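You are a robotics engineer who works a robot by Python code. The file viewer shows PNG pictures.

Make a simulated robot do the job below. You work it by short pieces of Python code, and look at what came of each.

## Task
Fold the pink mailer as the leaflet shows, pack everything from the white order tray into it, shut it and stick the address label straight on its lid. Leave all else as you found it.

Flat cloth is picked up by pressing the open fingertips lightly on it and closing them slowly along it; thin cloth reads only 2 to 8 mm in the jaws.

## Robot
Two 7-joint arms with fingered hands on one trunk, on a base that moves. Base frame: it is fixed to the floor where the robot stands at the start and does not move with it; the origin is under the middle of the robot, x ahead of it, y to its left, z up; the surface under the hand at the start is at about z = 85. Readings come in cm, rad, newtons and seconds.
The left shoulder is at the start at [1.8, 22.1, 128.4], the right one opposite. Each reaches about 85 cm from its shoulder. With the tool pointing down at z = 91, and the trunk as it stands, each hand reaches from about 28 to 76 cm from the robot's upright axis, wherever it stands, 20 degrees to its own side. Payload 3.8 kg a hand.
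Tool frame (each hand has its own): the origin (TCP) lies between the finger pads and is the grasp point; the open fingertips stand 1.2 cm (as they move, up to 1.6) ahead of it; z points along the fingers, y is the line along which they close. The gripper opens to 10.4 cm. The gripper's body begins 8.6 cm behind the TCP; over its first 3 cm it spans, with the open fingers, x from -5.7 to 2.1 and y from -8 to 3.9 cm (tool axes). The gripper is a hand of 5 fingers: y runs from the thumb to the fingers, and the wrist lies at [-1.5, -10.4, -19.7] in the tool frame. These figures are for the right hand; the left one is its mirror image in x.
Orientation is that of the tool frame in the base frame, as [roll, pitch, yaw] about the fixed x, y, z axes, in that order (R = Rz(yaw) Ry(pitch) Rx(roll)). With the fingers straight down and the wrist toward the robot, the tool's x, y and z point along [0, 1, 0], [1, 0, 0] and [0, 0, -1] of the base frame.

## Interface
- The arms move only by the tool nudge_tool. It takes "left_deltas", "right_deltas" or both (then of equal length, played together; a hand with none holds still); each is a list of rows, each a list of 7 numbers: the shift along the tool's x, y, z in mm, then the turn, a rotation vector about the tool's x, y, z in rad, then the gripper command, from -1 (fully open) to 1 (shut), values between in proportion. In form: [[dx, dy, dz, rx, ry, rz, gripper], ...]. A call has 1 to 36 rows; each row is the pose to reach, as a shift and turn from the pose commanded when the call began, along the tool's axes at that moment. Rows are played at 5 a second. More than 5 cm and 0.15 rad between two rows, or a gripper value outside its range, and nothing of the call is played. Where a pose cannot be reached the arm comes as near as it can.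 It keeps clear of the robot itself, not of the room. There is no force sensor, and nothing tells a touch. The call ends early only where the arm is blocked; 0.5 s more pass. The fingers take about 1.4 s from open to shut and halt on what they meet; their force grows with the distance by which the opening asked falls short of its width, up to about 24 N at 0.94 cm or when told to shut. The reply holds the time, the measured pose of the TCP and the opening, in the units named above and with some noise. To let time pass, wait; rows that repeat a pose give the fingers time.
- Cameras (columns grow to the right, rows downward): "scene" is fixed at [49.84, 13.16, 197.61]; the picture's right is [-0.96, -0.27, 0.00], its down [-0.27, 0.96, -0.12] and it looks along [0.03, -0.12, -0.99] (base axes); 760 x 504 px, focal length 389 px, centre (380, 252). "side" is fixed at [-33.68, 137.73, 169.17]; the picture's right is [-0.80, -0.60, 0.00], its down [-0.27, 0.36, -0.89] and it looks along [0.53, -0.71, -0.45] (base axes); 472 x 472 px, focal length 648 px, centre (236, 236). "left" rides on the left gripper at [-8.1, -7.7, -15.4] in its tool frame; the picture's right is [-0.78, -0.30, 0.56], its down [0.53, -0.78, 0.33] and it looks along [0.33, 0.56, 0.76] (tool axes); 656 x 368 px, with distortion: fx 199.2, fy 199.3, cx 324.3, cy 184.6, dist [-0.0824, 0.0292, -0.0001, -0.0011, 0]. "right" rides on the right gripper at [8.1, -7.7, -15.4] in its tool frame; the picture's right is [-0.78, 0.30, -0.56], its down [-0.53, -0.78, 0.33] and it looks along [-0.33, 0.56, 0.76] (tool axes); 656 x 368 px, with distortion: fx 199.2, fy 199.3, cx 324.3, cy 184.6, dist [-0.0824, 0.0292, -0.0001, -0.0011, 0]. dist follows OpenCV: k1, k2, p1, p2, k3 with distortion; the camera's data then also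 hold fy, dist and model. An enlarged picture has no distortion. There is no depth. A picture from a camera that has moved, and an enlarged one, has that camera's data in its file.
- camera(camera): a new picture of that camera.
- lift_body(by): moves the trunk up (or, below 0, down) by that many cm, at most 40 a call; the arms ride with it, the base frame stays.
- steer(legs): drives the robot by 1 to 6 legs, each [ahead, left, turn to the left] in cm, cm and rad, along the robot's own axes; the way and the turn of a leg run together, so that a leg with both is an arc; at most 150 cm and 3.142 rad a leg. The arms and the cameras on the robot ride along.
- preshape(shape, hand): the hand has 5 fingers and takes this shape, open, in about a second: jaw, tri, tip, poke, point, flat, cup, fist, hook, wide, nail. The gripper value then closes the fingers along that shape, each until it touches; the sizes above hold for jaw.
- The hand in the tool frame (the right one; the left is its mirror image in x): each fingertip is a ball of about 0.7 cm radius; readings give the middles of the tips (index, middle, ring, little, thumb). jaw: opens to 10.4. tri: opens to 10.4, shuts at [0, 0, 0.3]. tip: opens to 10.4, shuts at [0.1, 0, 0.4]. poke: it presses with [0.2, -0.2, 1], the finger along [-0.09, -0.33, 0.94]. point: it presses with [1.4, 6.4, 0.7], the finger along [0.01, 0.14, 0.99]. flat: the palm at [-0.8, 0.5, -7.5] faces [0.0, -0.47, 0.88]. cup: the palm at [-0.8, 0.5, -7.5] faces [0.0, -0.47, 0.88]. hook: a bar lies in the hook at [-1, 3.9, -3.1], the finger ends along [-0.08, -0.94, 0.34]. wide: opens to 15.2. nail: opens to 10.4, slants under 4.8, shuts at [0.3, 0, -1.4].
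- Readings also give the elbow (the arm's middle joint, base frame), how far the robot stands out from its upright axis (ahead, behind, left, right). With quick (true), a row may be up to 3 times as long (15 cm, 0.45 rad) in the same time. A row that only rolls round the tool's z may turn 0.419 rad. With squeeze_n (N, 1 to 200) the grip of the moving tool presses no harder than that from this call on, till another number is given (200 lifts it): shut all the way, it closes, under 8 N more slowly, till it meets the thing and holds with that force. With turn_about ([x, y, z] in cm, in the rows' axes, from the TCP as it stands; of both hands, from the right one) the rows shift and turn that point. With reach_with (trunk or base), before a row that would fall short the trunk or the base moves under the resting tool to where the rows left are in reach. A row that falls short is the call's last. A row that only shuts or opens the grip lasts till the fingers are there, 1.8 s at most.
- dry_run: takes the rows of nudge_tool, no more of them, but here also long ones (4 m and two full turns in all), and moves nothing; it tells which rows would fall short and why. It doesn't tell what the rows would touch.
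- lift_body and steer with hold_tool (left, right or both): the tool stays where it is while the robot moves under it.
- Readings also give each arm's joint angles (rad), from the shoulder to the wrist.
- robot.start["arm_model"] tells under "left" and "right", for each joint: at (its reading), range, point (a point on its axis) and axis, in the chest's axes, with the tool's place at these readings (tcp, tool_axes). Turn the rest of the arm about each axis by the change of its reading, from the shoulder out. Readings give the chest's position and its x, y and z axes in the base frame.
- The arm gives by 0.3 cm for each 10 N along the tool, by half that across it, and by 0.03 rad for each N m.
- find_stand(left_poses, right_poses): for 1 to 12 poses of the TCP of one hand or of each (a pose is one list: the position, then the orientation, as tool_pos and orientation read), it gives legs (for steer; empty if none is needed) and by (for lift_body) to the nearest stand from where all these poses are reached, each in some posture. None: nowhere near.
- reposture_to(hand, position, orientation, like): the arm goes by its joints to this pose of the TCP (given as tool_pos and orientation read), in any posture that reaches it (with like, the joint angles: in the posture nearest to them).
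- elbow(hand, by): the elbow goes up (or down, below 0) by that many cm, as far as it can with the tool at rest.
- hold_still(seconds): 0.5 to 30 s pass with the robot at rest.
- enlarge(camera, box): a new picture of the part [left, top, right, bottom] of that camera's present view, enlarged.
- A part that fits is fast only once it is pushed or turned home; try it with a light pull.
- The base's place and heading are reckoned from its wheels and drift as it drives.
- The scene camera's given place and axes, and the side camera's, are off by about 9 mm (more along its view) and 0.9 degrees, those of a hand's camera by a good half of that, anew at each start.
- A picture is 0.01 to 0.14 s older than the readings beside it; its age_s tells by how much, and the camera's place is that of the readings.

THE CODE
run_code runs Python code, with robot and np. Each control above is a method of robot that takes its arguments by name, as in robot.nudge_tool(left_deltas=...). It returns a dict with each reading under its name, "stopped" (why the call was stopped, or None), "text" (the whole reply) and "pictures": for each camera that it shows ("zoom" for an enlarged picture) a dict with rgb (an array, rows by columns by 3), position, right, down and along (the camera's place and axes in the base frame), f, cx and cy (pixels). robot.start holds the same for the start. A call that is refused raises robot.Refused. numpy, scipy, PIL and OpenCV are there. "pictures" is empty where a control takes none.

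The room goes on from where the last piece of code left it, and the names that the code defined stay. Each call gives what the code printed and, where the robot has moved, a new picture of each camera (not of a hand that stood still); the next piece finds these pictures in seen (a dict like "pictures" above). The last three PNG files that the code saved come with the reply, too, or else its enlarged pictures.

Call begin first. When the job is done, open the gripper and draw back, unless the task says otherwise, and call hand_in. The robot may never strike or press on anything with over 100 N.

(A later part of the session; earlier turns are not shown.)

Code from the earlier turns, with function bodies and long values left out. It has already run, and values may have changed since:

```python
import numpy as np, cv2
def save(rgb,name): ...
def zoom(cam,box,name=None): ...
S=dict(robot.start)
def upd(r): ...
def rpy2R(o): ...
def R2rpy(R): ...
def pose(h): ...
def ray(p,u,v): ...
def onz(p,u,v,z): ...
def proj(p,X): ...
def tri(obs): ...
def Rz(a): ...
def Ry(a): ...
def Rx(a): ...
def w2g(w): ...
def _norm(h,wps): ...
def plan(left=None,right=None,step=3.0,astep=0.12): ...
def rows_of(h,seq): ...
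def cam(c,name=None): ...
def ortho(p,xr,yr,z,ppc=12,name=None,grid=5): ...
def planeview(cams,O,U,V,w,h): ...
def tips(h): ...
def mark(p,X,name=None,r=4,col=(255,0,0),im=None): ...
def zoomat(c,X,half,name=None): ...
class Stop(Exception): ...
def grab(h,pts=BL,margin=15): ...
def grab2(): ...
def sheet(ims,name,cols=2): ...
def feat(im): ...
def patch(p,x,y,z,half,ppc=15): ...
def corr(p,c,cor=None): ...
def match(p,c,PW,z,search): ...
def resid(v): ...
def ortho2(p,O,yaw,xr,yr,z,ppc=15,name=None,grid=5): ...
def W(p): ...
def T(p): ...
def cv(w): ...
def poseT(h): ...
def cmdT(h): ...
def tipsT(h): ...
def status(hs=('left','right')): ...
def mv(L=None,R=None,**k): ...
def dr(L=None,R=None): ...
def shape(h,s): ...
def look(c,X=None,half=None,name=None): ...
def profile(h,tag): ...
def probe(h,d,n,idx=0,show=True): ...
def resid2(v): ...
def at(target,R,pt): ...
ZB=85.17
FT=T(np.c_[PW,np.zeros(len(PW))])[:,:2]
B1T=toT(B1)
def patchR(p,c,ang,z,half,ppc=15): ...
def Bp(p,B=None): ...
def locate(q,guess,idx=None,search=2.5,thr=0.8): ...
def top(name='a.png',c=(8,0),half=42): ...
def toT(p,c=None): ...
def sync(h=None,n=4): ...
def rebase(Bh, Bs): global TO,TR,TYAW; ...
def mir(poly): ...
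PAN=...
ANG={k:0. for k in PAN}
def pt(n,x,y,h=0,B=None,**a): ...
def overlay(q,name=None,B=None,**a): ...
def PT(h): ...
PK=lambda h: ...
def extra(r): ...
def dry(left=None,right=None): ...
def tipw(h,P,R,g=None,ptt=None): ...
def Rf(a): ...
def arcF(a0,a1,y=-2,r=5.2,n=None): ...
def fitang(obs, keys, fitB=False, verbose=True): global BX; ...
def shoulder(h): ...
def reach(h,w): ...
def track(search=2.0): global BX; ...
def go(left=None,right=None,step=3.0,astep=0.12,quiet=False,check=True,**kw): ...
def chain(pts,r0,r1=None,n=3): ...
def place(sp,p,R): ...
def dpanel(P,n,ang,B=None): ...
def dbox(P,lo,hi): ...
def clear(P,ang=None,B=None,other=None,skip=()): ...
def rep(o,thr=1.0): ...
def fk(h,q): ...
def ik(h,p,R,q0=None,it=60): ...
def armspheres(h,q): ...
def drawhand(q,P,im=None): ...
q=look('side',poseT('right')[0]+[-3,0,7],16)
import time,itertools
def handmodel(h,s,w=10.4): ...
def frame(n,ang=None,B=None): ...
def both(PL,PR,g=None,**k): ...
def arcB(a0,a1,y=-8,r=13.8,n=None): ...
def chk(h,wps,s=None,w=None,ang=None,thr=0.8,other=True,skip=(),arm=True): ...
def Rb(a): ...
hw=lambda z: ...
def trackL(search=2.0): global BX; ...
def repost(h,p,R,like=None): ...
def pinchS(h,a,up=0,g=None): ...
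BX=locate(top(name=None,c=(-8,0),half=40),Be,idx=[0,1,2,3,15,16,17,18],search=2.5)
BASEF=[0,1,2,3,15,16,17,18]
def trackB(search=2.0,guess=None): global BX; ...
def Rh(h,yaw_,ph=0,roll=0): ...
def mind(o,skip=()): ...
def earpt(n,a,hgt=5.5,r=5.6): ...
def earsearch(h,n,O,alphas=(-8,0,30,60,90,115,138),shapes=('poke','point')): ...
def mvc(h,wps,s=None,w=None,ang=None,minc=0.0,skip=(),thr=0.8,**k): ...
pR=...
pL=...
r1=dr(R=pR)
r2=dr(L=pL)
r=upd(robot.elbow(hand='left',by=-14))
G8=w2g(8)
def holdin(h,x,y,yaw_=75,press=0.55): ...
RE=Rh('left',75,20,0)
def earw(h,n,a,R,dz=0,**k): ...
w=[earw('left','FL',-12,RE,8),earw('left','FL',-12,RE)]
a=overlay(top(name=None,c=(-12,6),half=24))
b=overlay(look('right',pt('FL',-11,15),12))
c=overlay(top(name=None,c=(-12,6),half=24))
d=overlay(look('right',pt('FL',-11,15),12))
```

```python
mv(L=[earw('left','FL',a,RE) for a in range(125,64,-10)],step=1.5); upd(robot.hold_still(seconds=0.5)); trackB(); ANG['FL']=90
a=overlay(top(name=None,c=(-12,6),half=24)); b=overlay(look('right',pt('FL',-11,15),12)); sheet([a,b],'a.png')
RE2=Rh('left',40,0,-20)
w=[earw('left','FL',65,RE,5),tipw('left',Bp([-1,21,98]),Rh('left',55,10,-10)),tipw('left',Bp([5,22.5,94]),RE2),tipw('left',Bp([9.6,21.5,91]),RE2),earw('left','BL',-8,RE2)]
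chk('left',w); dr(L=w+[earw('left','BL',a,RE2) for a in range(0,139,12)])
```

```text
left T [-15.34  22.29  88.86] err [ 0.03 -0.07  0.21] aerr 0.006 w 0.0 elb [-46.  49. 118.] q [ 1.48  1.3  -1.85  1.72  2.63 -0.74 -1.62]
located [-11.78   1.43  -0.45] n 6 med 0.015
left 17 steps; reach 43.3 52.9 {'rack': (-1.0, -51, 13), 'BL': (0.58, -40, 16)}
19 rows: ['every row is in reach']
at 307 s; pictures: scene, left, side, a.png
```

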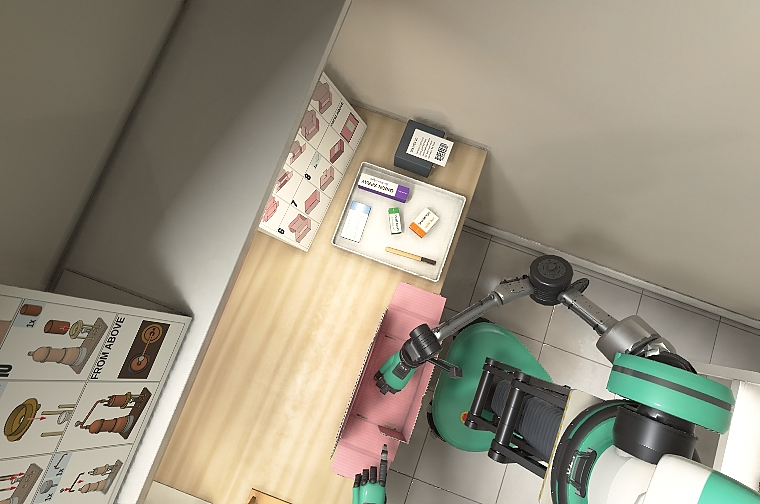

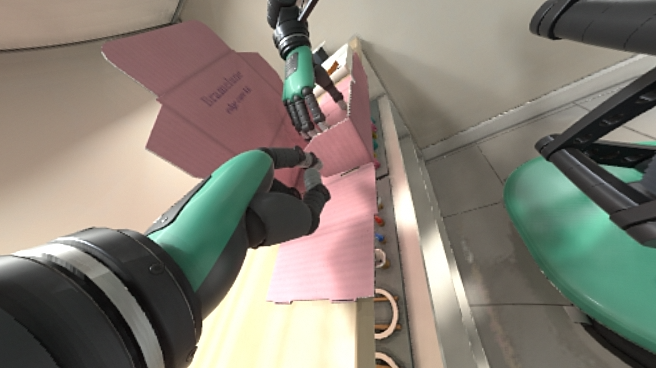

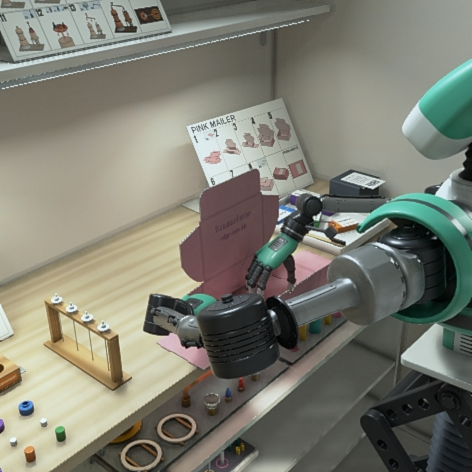

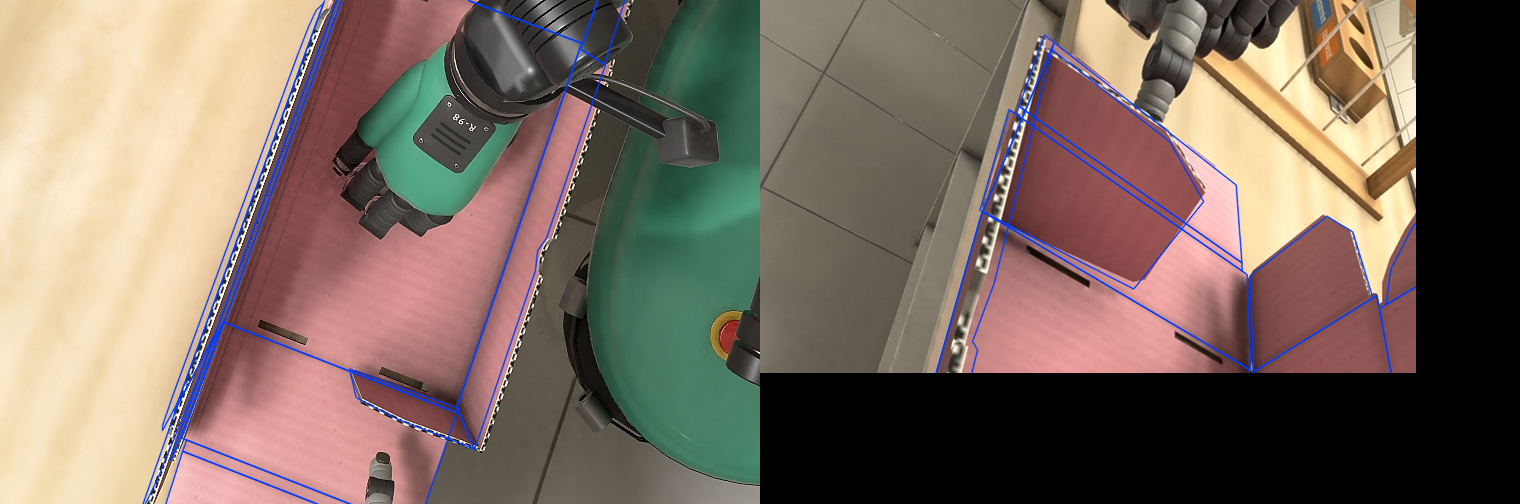

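```python
ANG.update(FL=88,F=84.5,B=87.5)
O=np.r_[place(handmodel('right','jaw',8),*poseT('right')),armspheres('right',S['right_joint angles'])]
spL=handmodel('left','point'); res=[]
for yaw_,ph,roll in itertools.product((10,20,30,40),(-10,-5,0,5),(-20,-15,-10,-5)):
    R=Rh('left',yaw_,ph,roll); c=9; ce=9
    for P_ in(Bp([7.5,20.6,91.5]),Bp([9.7,20,91])):
        c=min(c,mind(clear(place(spL,at(P_,R,PT('left')),R),other=O),('BL',)))
    for a in(-8,0,20,45,90,115,138):
        o=clear(place(spL,earw('left','BL',a,R)[0],R),{'BL':max(a,0)},other=O); c=min(c,mind(o,('BL',))); ce=min(ce,o['BL'].min())
    res.append((round(min(c,2)+1.5*min(ce,0),2),round(c,2),round(ce,2),yaw_,ph,roll))
res.sort(reverse=True); print(res[:5])
RE2=Rh('left',*res[0][3:])
w=[earw('left','FL',65,RE,5),tipw('left',Bp([-1,20,98]),Rh('left',50,8,-5)),tipw('left',Bp([4.5,20.6,94]),RE2),tipw('left',Bp([7.5,20.6,91.8]),RE2),tipw('left',Bp([9.9,20,91.2]),RE2),earw('left','BL',-10,RE2)]
chk('left',w,thr=2); dr(L=w+[earw('left','BL',a,RE2) for a in range(0,139,12)])
```

```text
[(np.float64(1.75), np.float64(2.08), np.float64(-0.17), 30, -10, -20), (np.float64(1.71), np.float64(2.05), np.float64(-0.19), 30, -10, -15), (np.float64(1.54), np.float64(1.91), np.float64(-0.25), 20, -10, -15), (np.float64(1.51), np.float64(1.83), np.float64(-0.21), 40, -5, -10), (np.float64(1.5), np.float64(1.82), np.float64(-0.22), 30, -10, -10)]
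left 20 steps; reach 39.6 50.9 {'BL': (0.79, -40, 19)}
20 rows: ['every row is in reach']
at 307 s; pictures: scene, side
```

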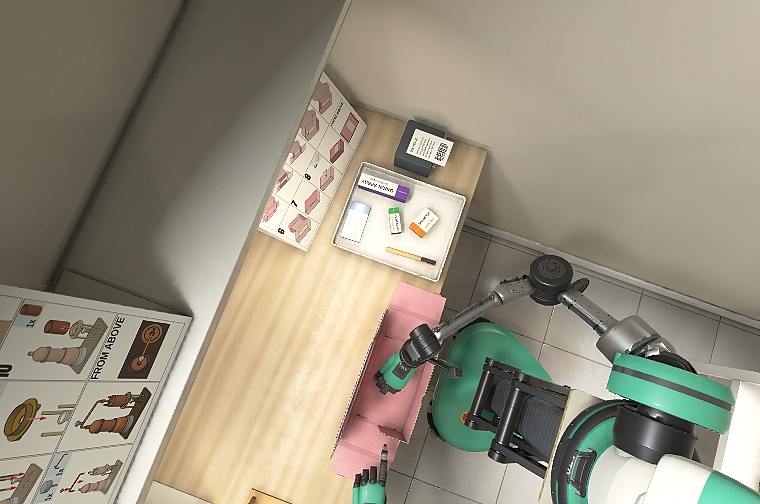

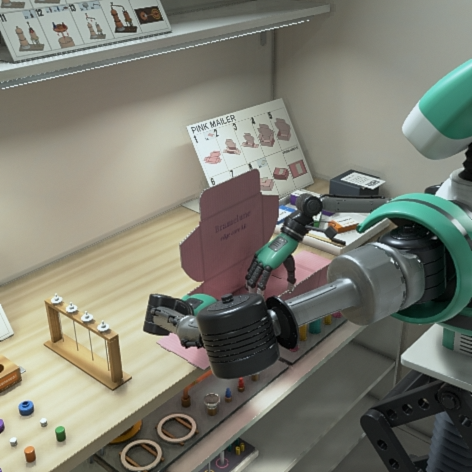

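```python
mv(L=w,step=2); a=overlay(top(name=None,c=(-10,8),half=24))
mv(L=[earw('left','BL',a_,RE2) for a_ in range(0,91,10)],step=1.0); trackB(); ANG['BL']=90
b=overlay(top(name=None,c=(-10,8),half=24))
mv(L=[earw('left','BL',a_,RE2) for a_ in (99,108,117,125,131,137)],step=1.0); trackB(); ANG['BL']=137
c=overlay(top(name=None,c=(-10,8),half=24))
mv(L=[earw('left','BL',a_,RE2) for a_ in range(127,64,-10)],step=1.2); trackB(); ANG['BL']=90
d=overlay(top(name=None,c=(-10,8),half=24)); sheet([a,b,c,d],'a.png')
```

```text
left T [-6.74 22.53 91.19] err [ 0.1  -0.13  0.1 ] aerr 0.005 w 0.0 elb [-38.  45. 120.] q [ 1.68  1.01 -1.89  1.47  2.02 -0.84 -0.12]
left T [-13.86  18.59  91.71] err [0.42 0.38 0.3 ] aerr 0.023 w 9.59 elb [-42.  47. 121.] q [ 1.75  1.16 -1.96  1.86  1.77 -0.75  0.21]
located [ -5.54   2.28 -10.33] n 2 med 0.013
left T [-5.45 14.29 91.4 ] err [0.14 0.35 0.04] aerr 0.006 w 0.0 elb [-34.  42. 121.] q [ 1.7   0.83 -1.91  1.48  1.95 -0.77  0.09]
too few 0
left T [-4.81 20.45 91.49] err [-0.01  0.05  0.11] aerr 0.003 w 0.0 elb [-36.  43. 120.] q [ 1.65  0.92 -1.84  1.4   2.02 -0.85 -0.1 ]
too few 0
at 319 s; pictures: scene, left, side, a.png
```

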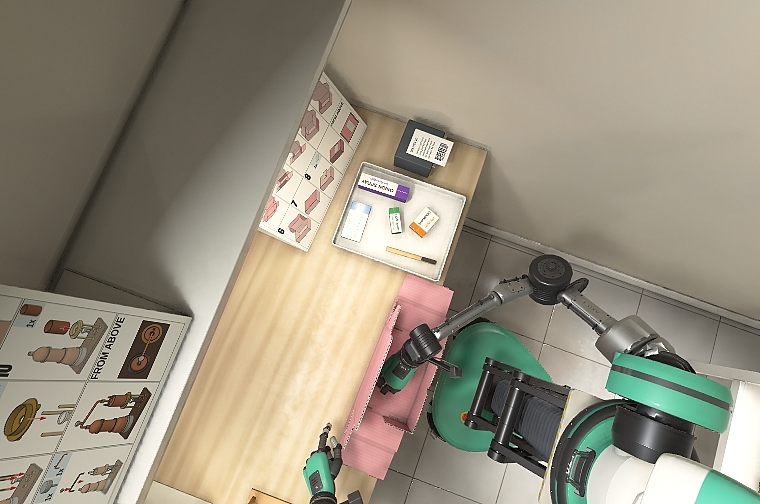

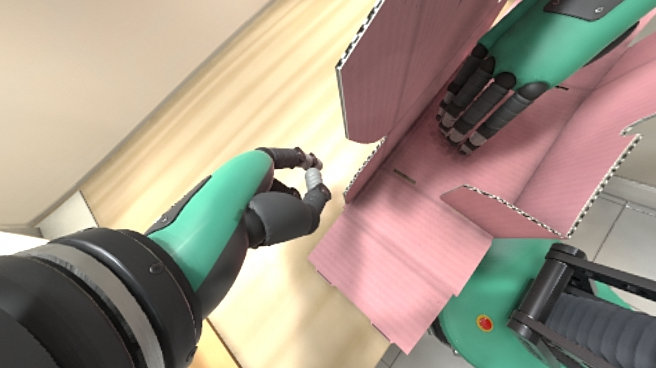

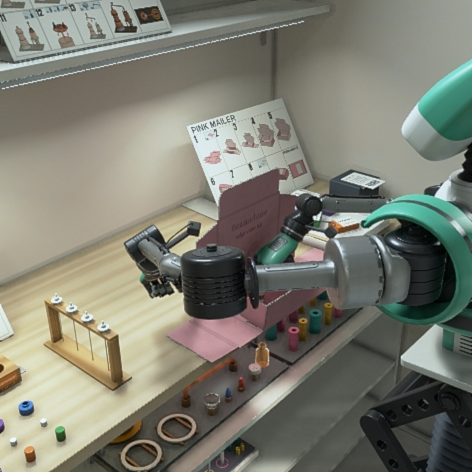

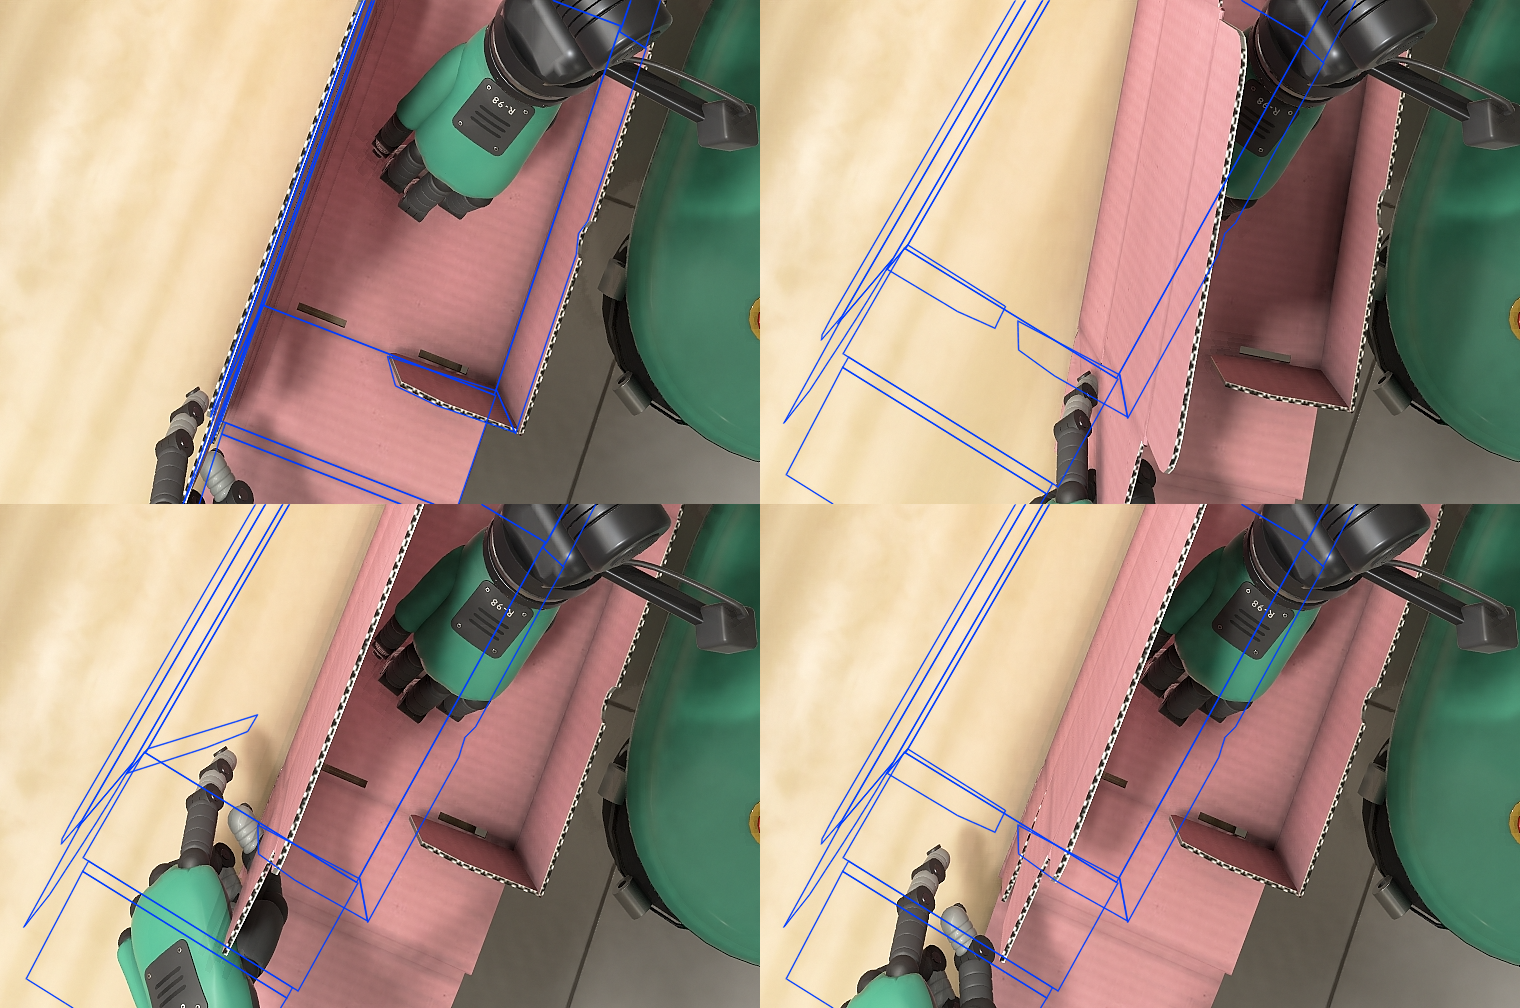

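```python
ANG.update(BL=3,B=94)
def trackB(search=2.0,guess=None,tol=2.5):
    global BX
    g=BX if guess is None else np.array(guess,float)
    n=locate(top(name=None,c=(g[0],g[1]),half=46),g,idx=BASEF,search=search,thr=0.7)
    if np.linalg.norm(n[:2]-g[:2])>tol or abs(n[2]-g[2])>5 or n is g: raise Stop('track jump')
    BX=n
BX=np.array([-14.3,0.5,-0.5])
qt=top(name=None,c=(-12,0),half=46); overlay(qt,'a.png'); ql=look('left'); qs=look('side',[-10,2,97],28); overlay(qs,'b.png'); status()
```

```text
left T [-4.81 20.45 91.49] err [-0.01  0.05  0.11] aerr 0.003 w 0.0 elb [-36.  43. 120.] q [ 1.65  0.92 -1.84  1.4   2.02 -0.85 -0.1 ]
right T [-12.94  -2.29  86.42] err [0.   0.19 0.67] aerr 0.015 w 8.14 elb [-38. -36. 104.] q [ 0.92  0.58 -1.04  1.66  1.28 -1.09 -0.51]
at 319 s; pictures: a.png, b.png
```

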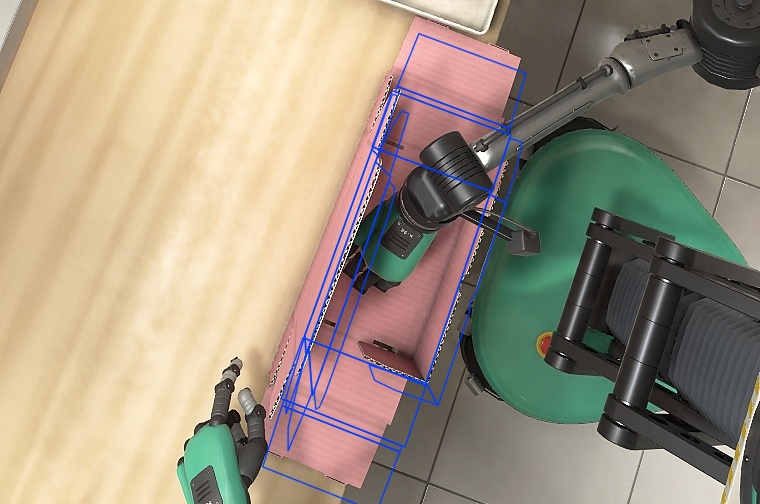

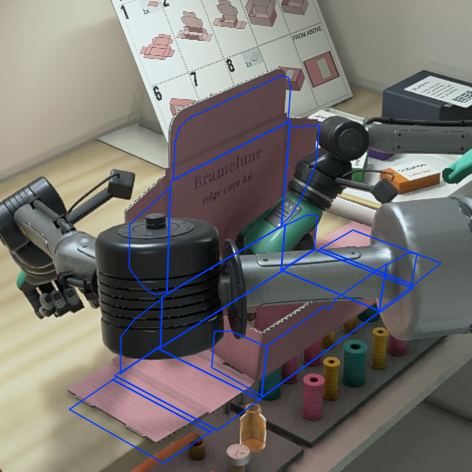

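```python
fitang([(qt,'IL',7.1,27.05,270,452),(qt,'IL',-7.1,27.05,358,488),(qt,'IR',7.1,-27.05,417,16),(qt,'IR',-7.1,-27.05,521,57),(qt,'tuck',36.9,8.2,312,345),(qt,'F',-15,11.6,426,382)],['B','F'],fitB=True)
q=look('scene',[-4,-36,85],30); a=ortho(q,(-24,20),(-58,-14),85,15); b=overlay(qt); sheet([a,b],'a.png')
```

```text
Traceback (most recent call last):
  File "code74", line 2, in <module>
    fitang([(qt,'IL',7.1,27.05,270,452),(qt,'IL',-7.1,27.05,358,488),(qt,'IR',7.1,-27.05,417,16),(qt,'IR',-7.1,-27.05,521,57),(qt,'tuck',36.9,8.2,312,345),(qt,'F',-15,11.6,426,382)],['B','F'],fitB=True)
    ~~~~~~^^^^^^^^^^^^^^^^^^^^^^^^^^^^^^^^^^^^^^^^^^^^^^^^^^^^^^^^^^^^^^^^^^^^^^^^^^^^^^^^^^^^^^^^^^^^^^^^^^^^^^^^^^^^^^^^^^^^^^^^^^^^^^^^^^^^^^^^^^^^^^^^^^^^^^^^^^^^^^^^^^^^^^^^^^^^^^^^^^^^^^^^^^^^^^^^
  File "code35", line 8, in fitang
    s=least_squares(f,np.r_[[ANG[k] for k in keys],BX if fitB else []])
  File "code35", line 7, in f
    return np.concatenate([proj(q,pt(n,x,y,0,B,**dict(zip(keys,a))))[0]-[u,v_] for q,n,x,y,u,v_ in obs])
                                  ~~^^^^^^^^^^^^^^^^^^^^^^^^^^^^^^^
TypeError: pt() got multiple values for argument 'B'
at 319 s; pictures: none, as the robot has not moved
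```

```python
def pt(n,x,y,h=0,P=None,**a):
    R,t=frame(n,{**ANG,**a},P); return R@[x,y,h]+t
def overlay(q,name=None,P_=None,only=None,**a):
    im=np.asarray(q['rgb']).astype(np.uint8).copy()
    for n in (only or PAN):
        R,t=frame(n,{**ANG,**a},P_); P=np.c_[np.array(PAN[n][3],float),np.zeros(len(PAN[n][3]))]
        P=np.concatenate([np.linspace(P[i],P[(i+1)%len(P)],6) for i in range(len(P))])@R.T+t
        ok=(P-q['position'])@q['along']>2; uv=proj(q,P)
        for i in range(len(P)-1):
            if ok[i] and ok[i+1] and np.abs(uv[i:i+2]).max()<1500: cv2.line(im,tuple(int(round(k*8)) for k in uv[i]),tuple(int(round(k*8)) for k in uv[i+1]),(0,60,255),1,cv2.LINE_AA,3)
    if name: save(im,name)
    return im
fitang([(qt,'IL',7.1,27.05,270,452),(qt,'IL',-7.1,27.05,358,488),(qt,'IR',7.1,-27.05,417,16),(qt,'IR',-7.1,-27.05,521,57),(qt,'tuck',36.9,8.2,312,345),(qt,'F',-15,11.6,426,382)],['B','F'],fitB=True)
q=look('scene',[-4,-36,85],30); a=ortho(q,(-24,20),(-58,-14),85,15); b=overlay(qt); sheet([a,b],'a.png')
```

```text
{'B': 91.5, 'F': 90.1} [-13.18  -1.74  -1.14] res [-12.1  -9.9  12.8   0.3   1.3  -2.2   3.6  -2.6  -4.9  12.3   1.1  -2.6]
at 319 s; pictures: a.png
```

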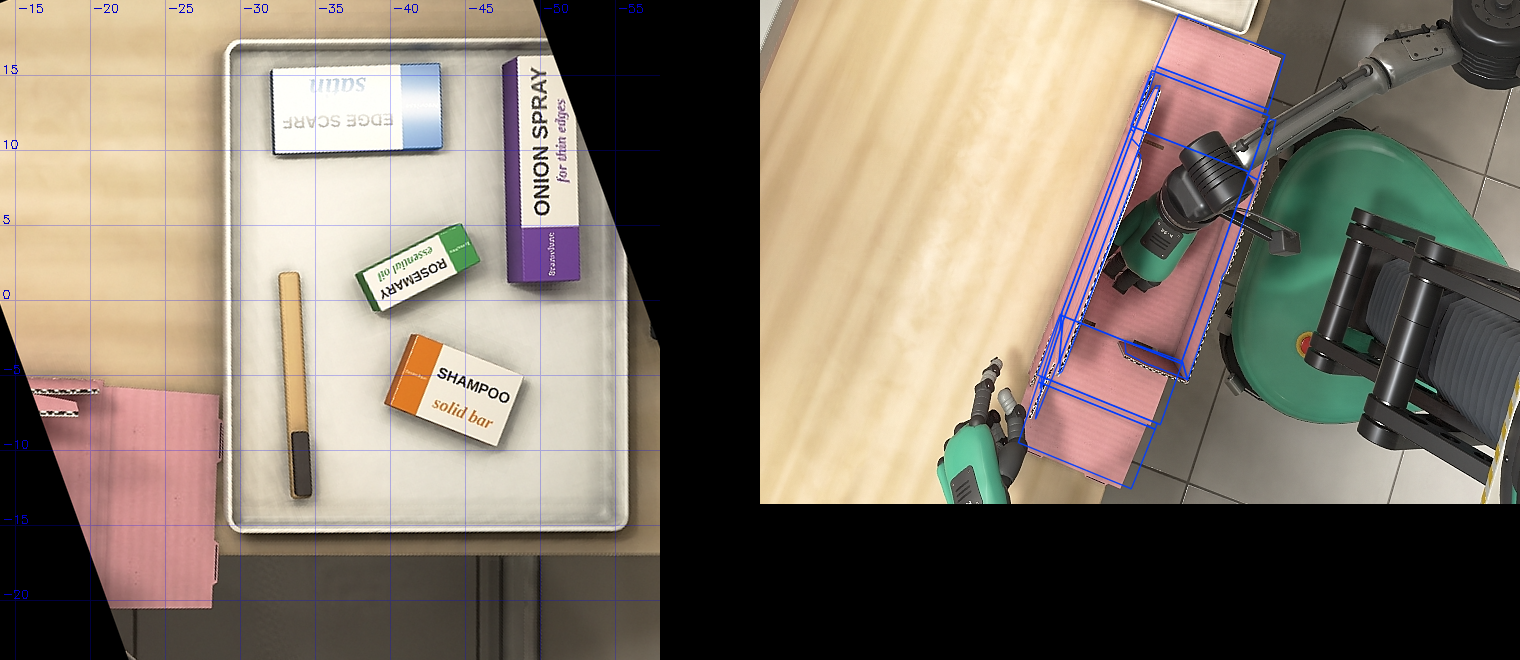

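```python
BX=locate([qt,top(name=None,c=(-12,0),half=46)],[-13.4,-1.5,-2],idx=BASEF,search=1.5,thr=0.7)
fitang([(qt,'tuck',36.9,8.2,312,345),(qt,'DL',27.2,17.2,271,417),(qt,'F',-15,11.6,426,382)],['B','F'])
overlay(qt,'a.png')
O=place(handmodel('right','jaw',8),Bp([1.5,-2,86.3]),Rh('right',75)); print(rep(clear(O,{'B':88})))
res=[]
for yaw_,ph,roll in itertools.product((50,65,80,95),(-10,0,10,20),(-30,-15,0,15)):
    R=Rh('left',yaw_,ph,roll); c=9; ce=9; rc=[]
    for a in(-10,0,20,40,55):
        w=tipw('left',pt('BL',7.7+2.6,11.6+6.2,-0.85,BL=a,B=89),R); o=clear(place(spL,w[0],R),{'BL':max(a,0),'B':89},other=O); c=min(c,mind(o,('BL','SL','table','IL','TL')),o['rack'].min()-1.5,o['SL'].min()+0.5); ce=min(ce,o['BL'].min()); rc.append(reach('left',w)[0])
    if max(rc)<61: res.append((round(min(c,1.5)+2*min(ce,0),2),round(c,2),round(ce,2),yaw_,ph,roll,max(rc)))
res.sort(reverse=True)
for r in res[:6]: print(r)
```

```text
located [-13.3   -1.44  -0.16] n 10 med 0.111
{'B': 90.5, 'F': 92.8} [-13.3   -1.44  -0.16] res [-9.4 16.   3.2  5.9  0.4 -1.1]
{'base': (-0.07, -4), 'B': (0.13, -2), 'lid': (0.43, -20), 'table': (0.18, -4)}
(1.5, np.float64(1.91), np.float64(0.01), 95, 0, 0, np.float64(59.7))
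(np.float64(1.44), np.float64(2.22), np.float64(-0.03), 80, -10, -15, np.float64(60.2))
(np.float64(1.41), np.float64(2.22), np.float64(-0.05), 65, -10, -15, np.float64(56.5))
(np.float64(1.38), np.float64(2.22), np.float64(-0.06), 50, -10, -15, np.float64(52.6))
(np.float64(1.38), np.float64(2.07), np.float64(-0.06), 80, -10, 0, np.float64(55.0))
(np.float64(1.25), np.float64(1.46), np.float64(-0.11), 80, 0, 0, np.float64(55.6))
at 319 s; pictures: a.png
```

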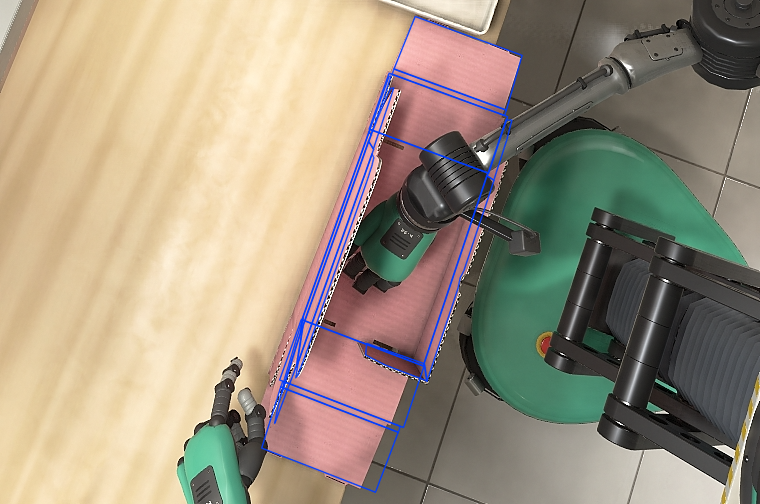

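```python
def feat(im):
    f=im.astype(np.float32)+4; p=(f[...,0]+f[...,2]-2*f[...,1])/f.sum(2)
    return cv2.GaussianBlur(np.clip((p-0.02)/0.05,0,1),(0,0),1.0)
TM2=[feat(patchR(B1T,f,0,ZB,2.0)) for f in FT]
ql=look('left')
BX=locate([qt],[-12.7,-1.5,-3],idx=BASEF,search=1.2,thr=0.6)
fitang([(qt,'tuck',36.9,8.2,312,345),(qt,'F',-15,11.6,426,382)],['B','F'])
sheet([overlay(qt),overlay(ql),np.repeat((feat(np.asarray(qt['rgb']))*255).astype(np.uint8)[...,None],3,2)],'a.png')
```

```text
located [-12.6   -1.39  -1.82] n 3 med 0.063
{'B': 92.8, 'F': 84.7} [-12.6   -1.39  -1.82] res [-6.2 15.4 -0.5  1.3]
at 319 s; pictures: a.png
```

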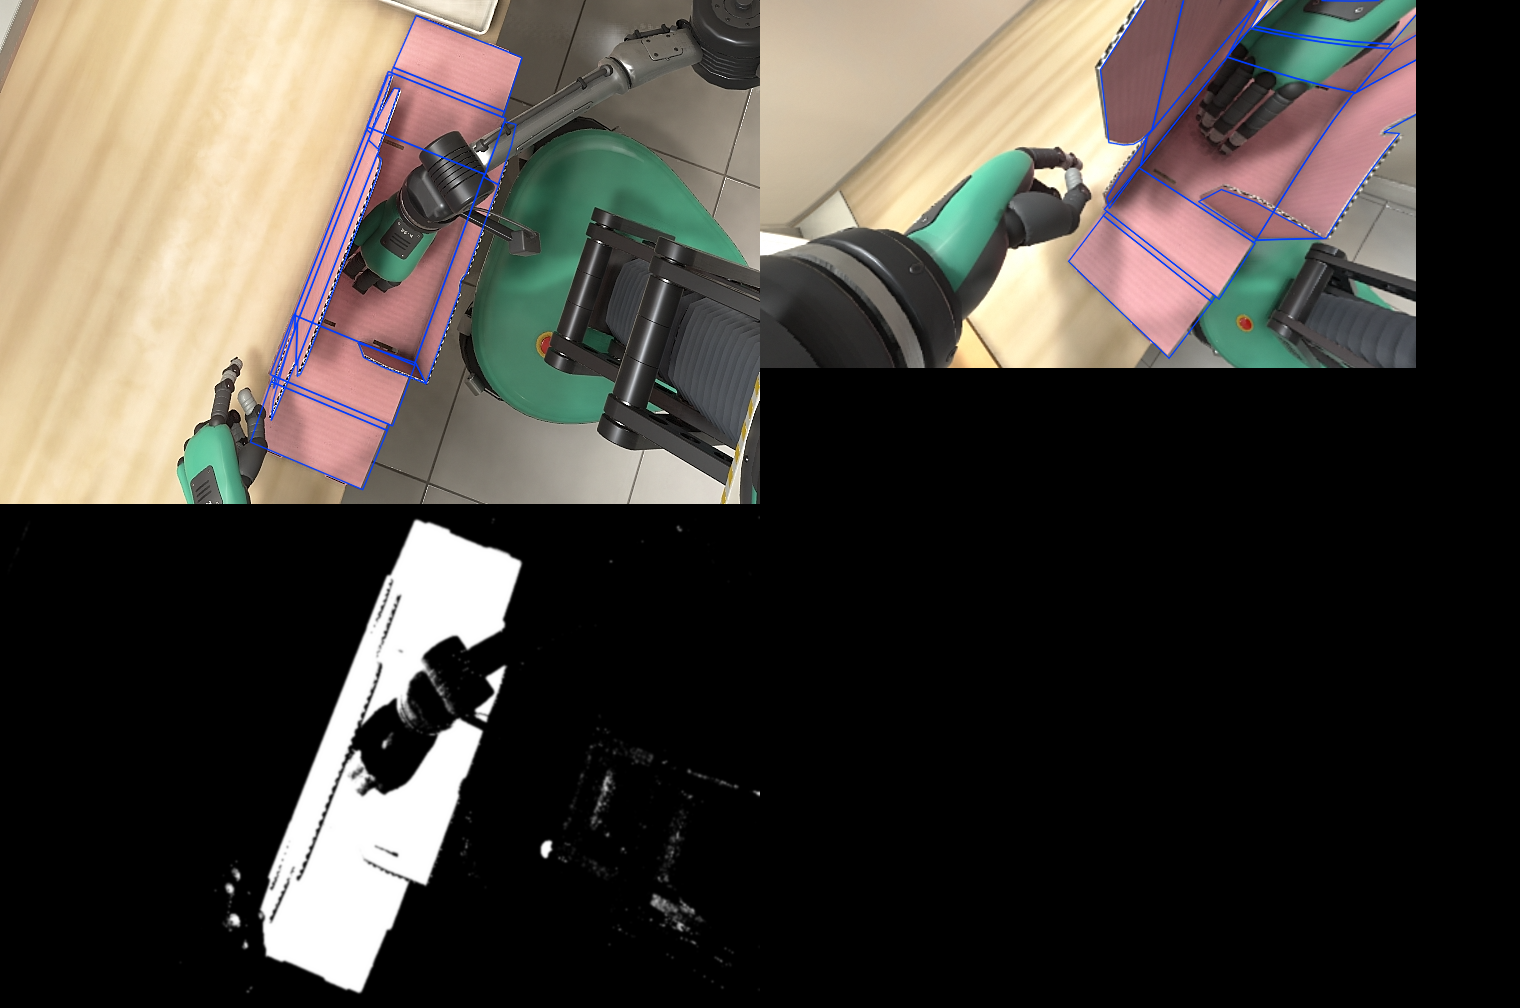

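```python
from scipy.optimize import minimize
def robotmask(q):
    H,W_=q['rgb'].shape[:2]; m=np.zeros((H,W_),np.uint8)
    for h in('left','right'):
        qq=S[h+'_joint angles']; pts=fk(h,qq)[2]
        P=np.r_[place(handmodel(h,S[h+'_shape'],min(10.4,S[h+'_grip_width'])),*poseT(h)),armspheres(h,qq),np.array(chain([pts[1],pts[3]],7.5,6,8))]
        if q.get('cam')==h: P=np.delete(P,[27,28],0)
        d=(P[:,:3]-q['position'])@q['along']; uv=proj(q,P[:,:3]); rr=np.linalg.norm(P[:,:3]-q['position'],axis=1)
        for (u,v_),dd,s_,r_ in zip(uv,d,P,rr):
            if dd>1.5 and abs(u)<3000 and abs(v_)<3000: cv2.circle(m,(int(u),int(v_)),int((s_[3]+0.6)*q['f']/dd*r_/dd)+1,1,-1)
    return m
def sil(q,ang,P_,sc=1.0):
    H,W_=q['rgb'].shape[:2]; m=np.zeros((H,W_),np.uint8)
    for n in PAN:
        R,t=frame(n,ang,P_); P=np.c_[np.array(PAN[n][3],float),np.zeros(len(PAN[n][3]))]
        if 'dist' in q and q['dist'] is not None: P=np.concatenate([np.linspace(P[i],P[(i+1)%len(P)],5,endpoint=False) for i in range(len(P))])
        P=P@R.T+t; P=P[(P-q['position'])@q['along']>1.5]
        if len(P)>2: cv2.fillPoly(m,[np.round(np.clip(proj(q,P),-4000,4000)*16).astype(np.int32)],255,cv2.LINE_AA,4)
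    return m.astype(np.float32)/255
def snap(c,X=None,half=None):
    q=look(c,X,half); q['rm']=robotmask(q); return q
def fitsil(views,keys=(),fitP=True,prior=0.0):
    global BX
    D=[]
    for q in views:
        m=cv2.morphologyEx(feat(np.asarray(q['rgb'])),cv2.MORPH_CLOSE,np.ones((5,5),np.uint8)); w=(1-q['rm']).astype(np.float32)
        near=cv2.dilate((sil(q,ANG,BX)>0.5).astype(np.uint8),np.ones((81,81),np.uint8)); D.append((q,m,w*near))
    x0=np.r_[[ANG[k] for k in keys],BX if fitP else []]; sc=np.r_[[3.]*len(keys),[0.3,0.3,1.] if fitP else []]
    def res(x,sig):
        x=x0+x*sc; ang={**ANG,**dict(zip(keys,x))}; P_=x[len(keys):] if fitP else BX
        return np.concatenate([cv2.GaussianBlur((sil(q,ang,P_)-m)*w,(0,0),sig)[::3,::3].ravel() for q,m,w in D]+[(x-x0)/sc*0.05])
    x=np.zeros(len(x0))
    for sig in(8,4,4,2,2,2):
        r=res(x,sig); J=np.stack([(res(x+e*0.3,sig)-res(x-e*0.3,sig))/0.6 for e in np.eye(len(x))],1)
        x=x-np.linalg.solve(J.T@J+0.05*np.eye(len(x)),J.T@r)
    x=x0+x*sc
    for k,a in zip(keys,x): ANG[k]=float(a)
    if fitP: BX=x[len(keys):]
    print('fit',BX,{k:round(ANG[k],1) for k in keys},'err',[int(np.abs((sil(q,ANG,BX)-m)*w).sum()) for q,m,w in D])
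def state(keys=(),cams=('scene','side'),name=None,fitP=True,half=None):
    V=[snap(c,[BX[0],BX[1],95 if c=='side' else 86],(half or 44) if c=='scene' else 30) if c in('scene','side') else snap(c) for c in cams]
    fitsil(V,keys,fitP)
    if name: sheet([overlay(q) for q in V],name)
    return V
t0=time.time(); V=state(['B','F','lid','BL','FL','DL'],('scene','side','left'),'a.png'); print(time.time()-t0)
```

```text
fit [-12.42  -1.45  -2.17] {'B': 94.6, 'F': 84.1, 'lid': -1.3, 'BL': 1.9, 'FL': 100.1, 'DL': -0.6} err [1205, 4794, 1064]
14.288443088531494
at 319 s; pictures: a.png
```

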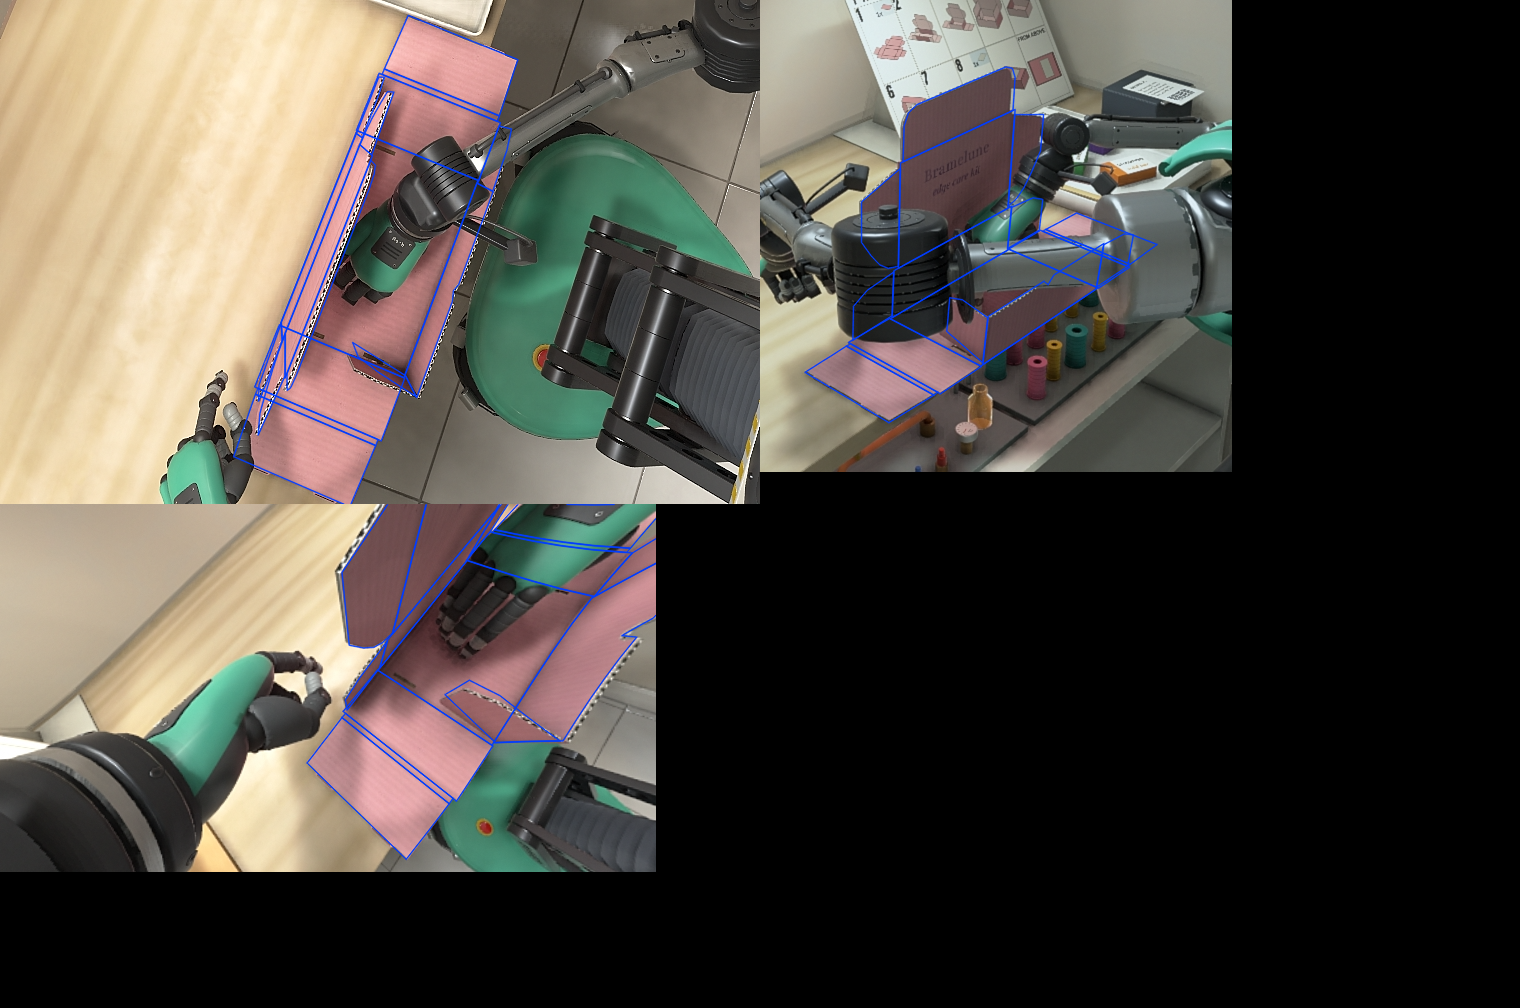

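```python
ANG['FL']=88
p,R=cmdT('right'); mv(R=[(p+[0,0,0.3],None)],quiet=True)
mv(R=[(Bp([1.75,-1.0,86.05]),Rh('right',75)),(Bp([1.75,-1.0,85.7]),Rh('right',75))],step=0.6)
V=state(['B','lid'],('scene','side','left'))
RA=Rh('left',80,-8,-10)
lowp=lambda a,hg=2.6,r=6.2: pt('BL',7.7+hg,11.6+r,-0.85,BL=a)
w=[tipw('left',Bp([12,20.5,90]),RA),tipw('left',lowp(-10),RA)]
chk('left',w,thr=2); dr(L=w+[tipw('left',lowp(a),RA) for a in(0,20,40,55)])
```

```text
right T [-10.93  -2.17  86.4 ] err [-0.22  0.34  0.7 ] aerr 0.015 w 8.17 elb [-37. -35. 104.] q [ 0.94  0.54 -1.03  1.58  1.27 -1.08 -0.51]
fit [-12.24  -1.42  -2.21] {'B': 90.7, 'lid': 0.6} err [1545, 4725, 1413]
left 13 steps; reach 52.8 63.2 {'BL': (1.24, -5, 12), 'table': (1.96, -5, 12)}
9 rows: ['left hand would fall short: row 4 (row 4: the arm is stretched; short by 0.6 cm and 0.07 rad; another posture of the arm reaches the last pose; with reach_with the robot looks for a place from which the rows are in reach)']
at 321 s; pictures: scene, right, side, 653_zoom.png, 655_zoom.png
```

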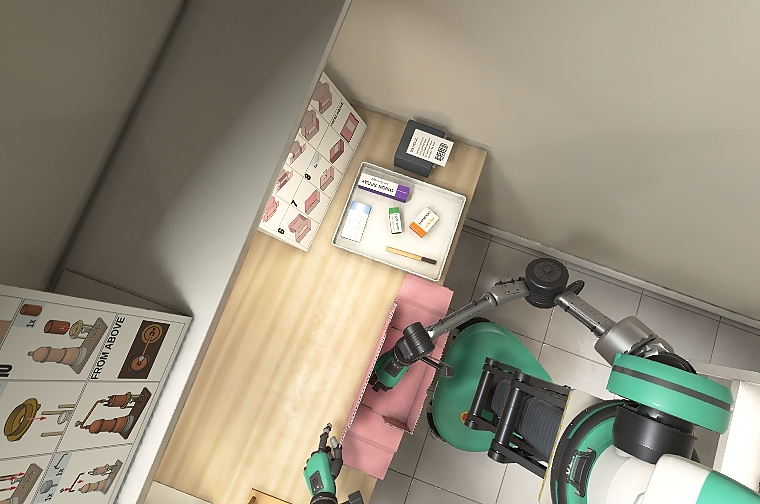

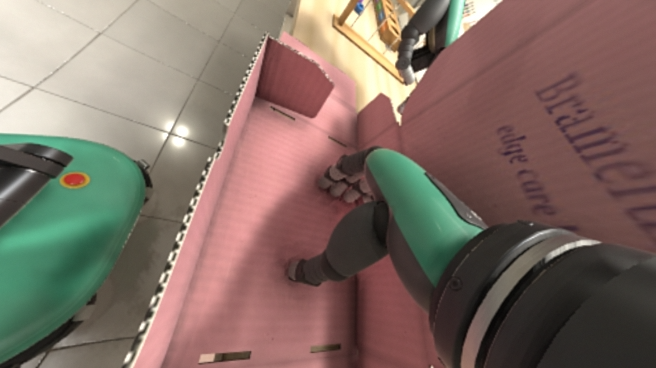

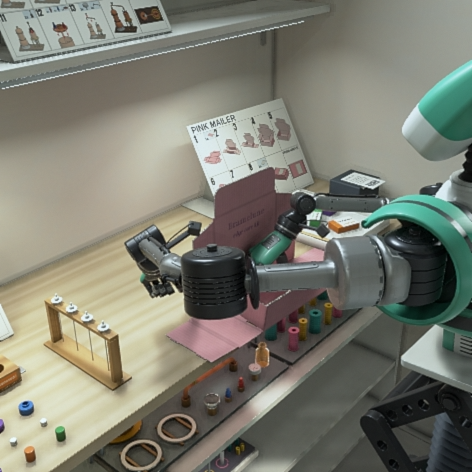

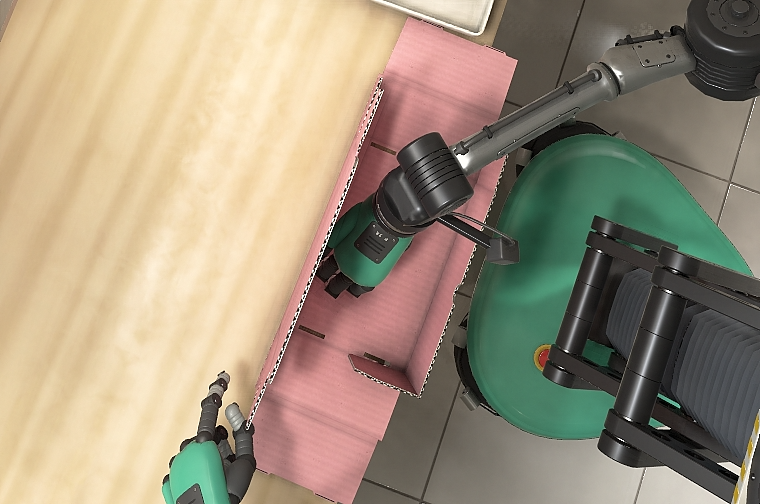

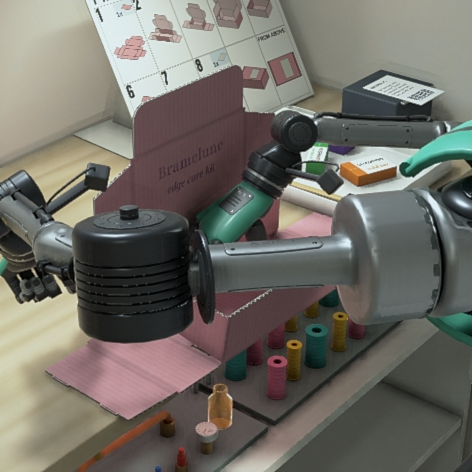

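```python
p,R=cmdT('right'); mv(R=[(p+[0.4,0,0],None)],quiet=True); ANG['B']=88.5
RA=Rh('left',68,-8,-12)
w=[tipw('left',Bp([11,20,90]),RA),tipw('left',lowp(-10),RA)]
mvc('left',w,thr=2,step=2)
a=overlay(top(name=None,c=(-10,8),half=24))
mv(L=[tipw('left',lowp(a_),RA) for a_ in(0,8,16,24,32,40,48,55)],step=0.8); ANG['BL']=55
V=state(['B','BL'],('scene','side','left')); sheet([a]+[overlay(q) for q in V],'a.png')
```

```text
left 10 steps; reach 52.7 59.8 {'BL': (0.92, -1, 9), 'table': (1.89, -5, 9)}
left T [-2.72 22.15 88.18] err [ 0.13 -0.12  0.01] aerr 0.007 w 0.0 elb [-31.  37. 117.] q [ 1.53  0.65 -1.74  0.9   2.19 -1.21 -1.04]
left T [-9.32 20.77 88.35] err [ 0.08 -0.04  0.01] aerr 0.009 w 9.56 elb [-36.  42. 118.] q [ 1.55  0.89 -1.77  1.37  2.09 -1.07 -0.85]
fit [-12.31  -1.42  -2.12] {'B': 86.4, 'BL': 55.0} err [1250, 4995, 1128]
at 329 s; pictures: scene, right, left, side, a.png
```

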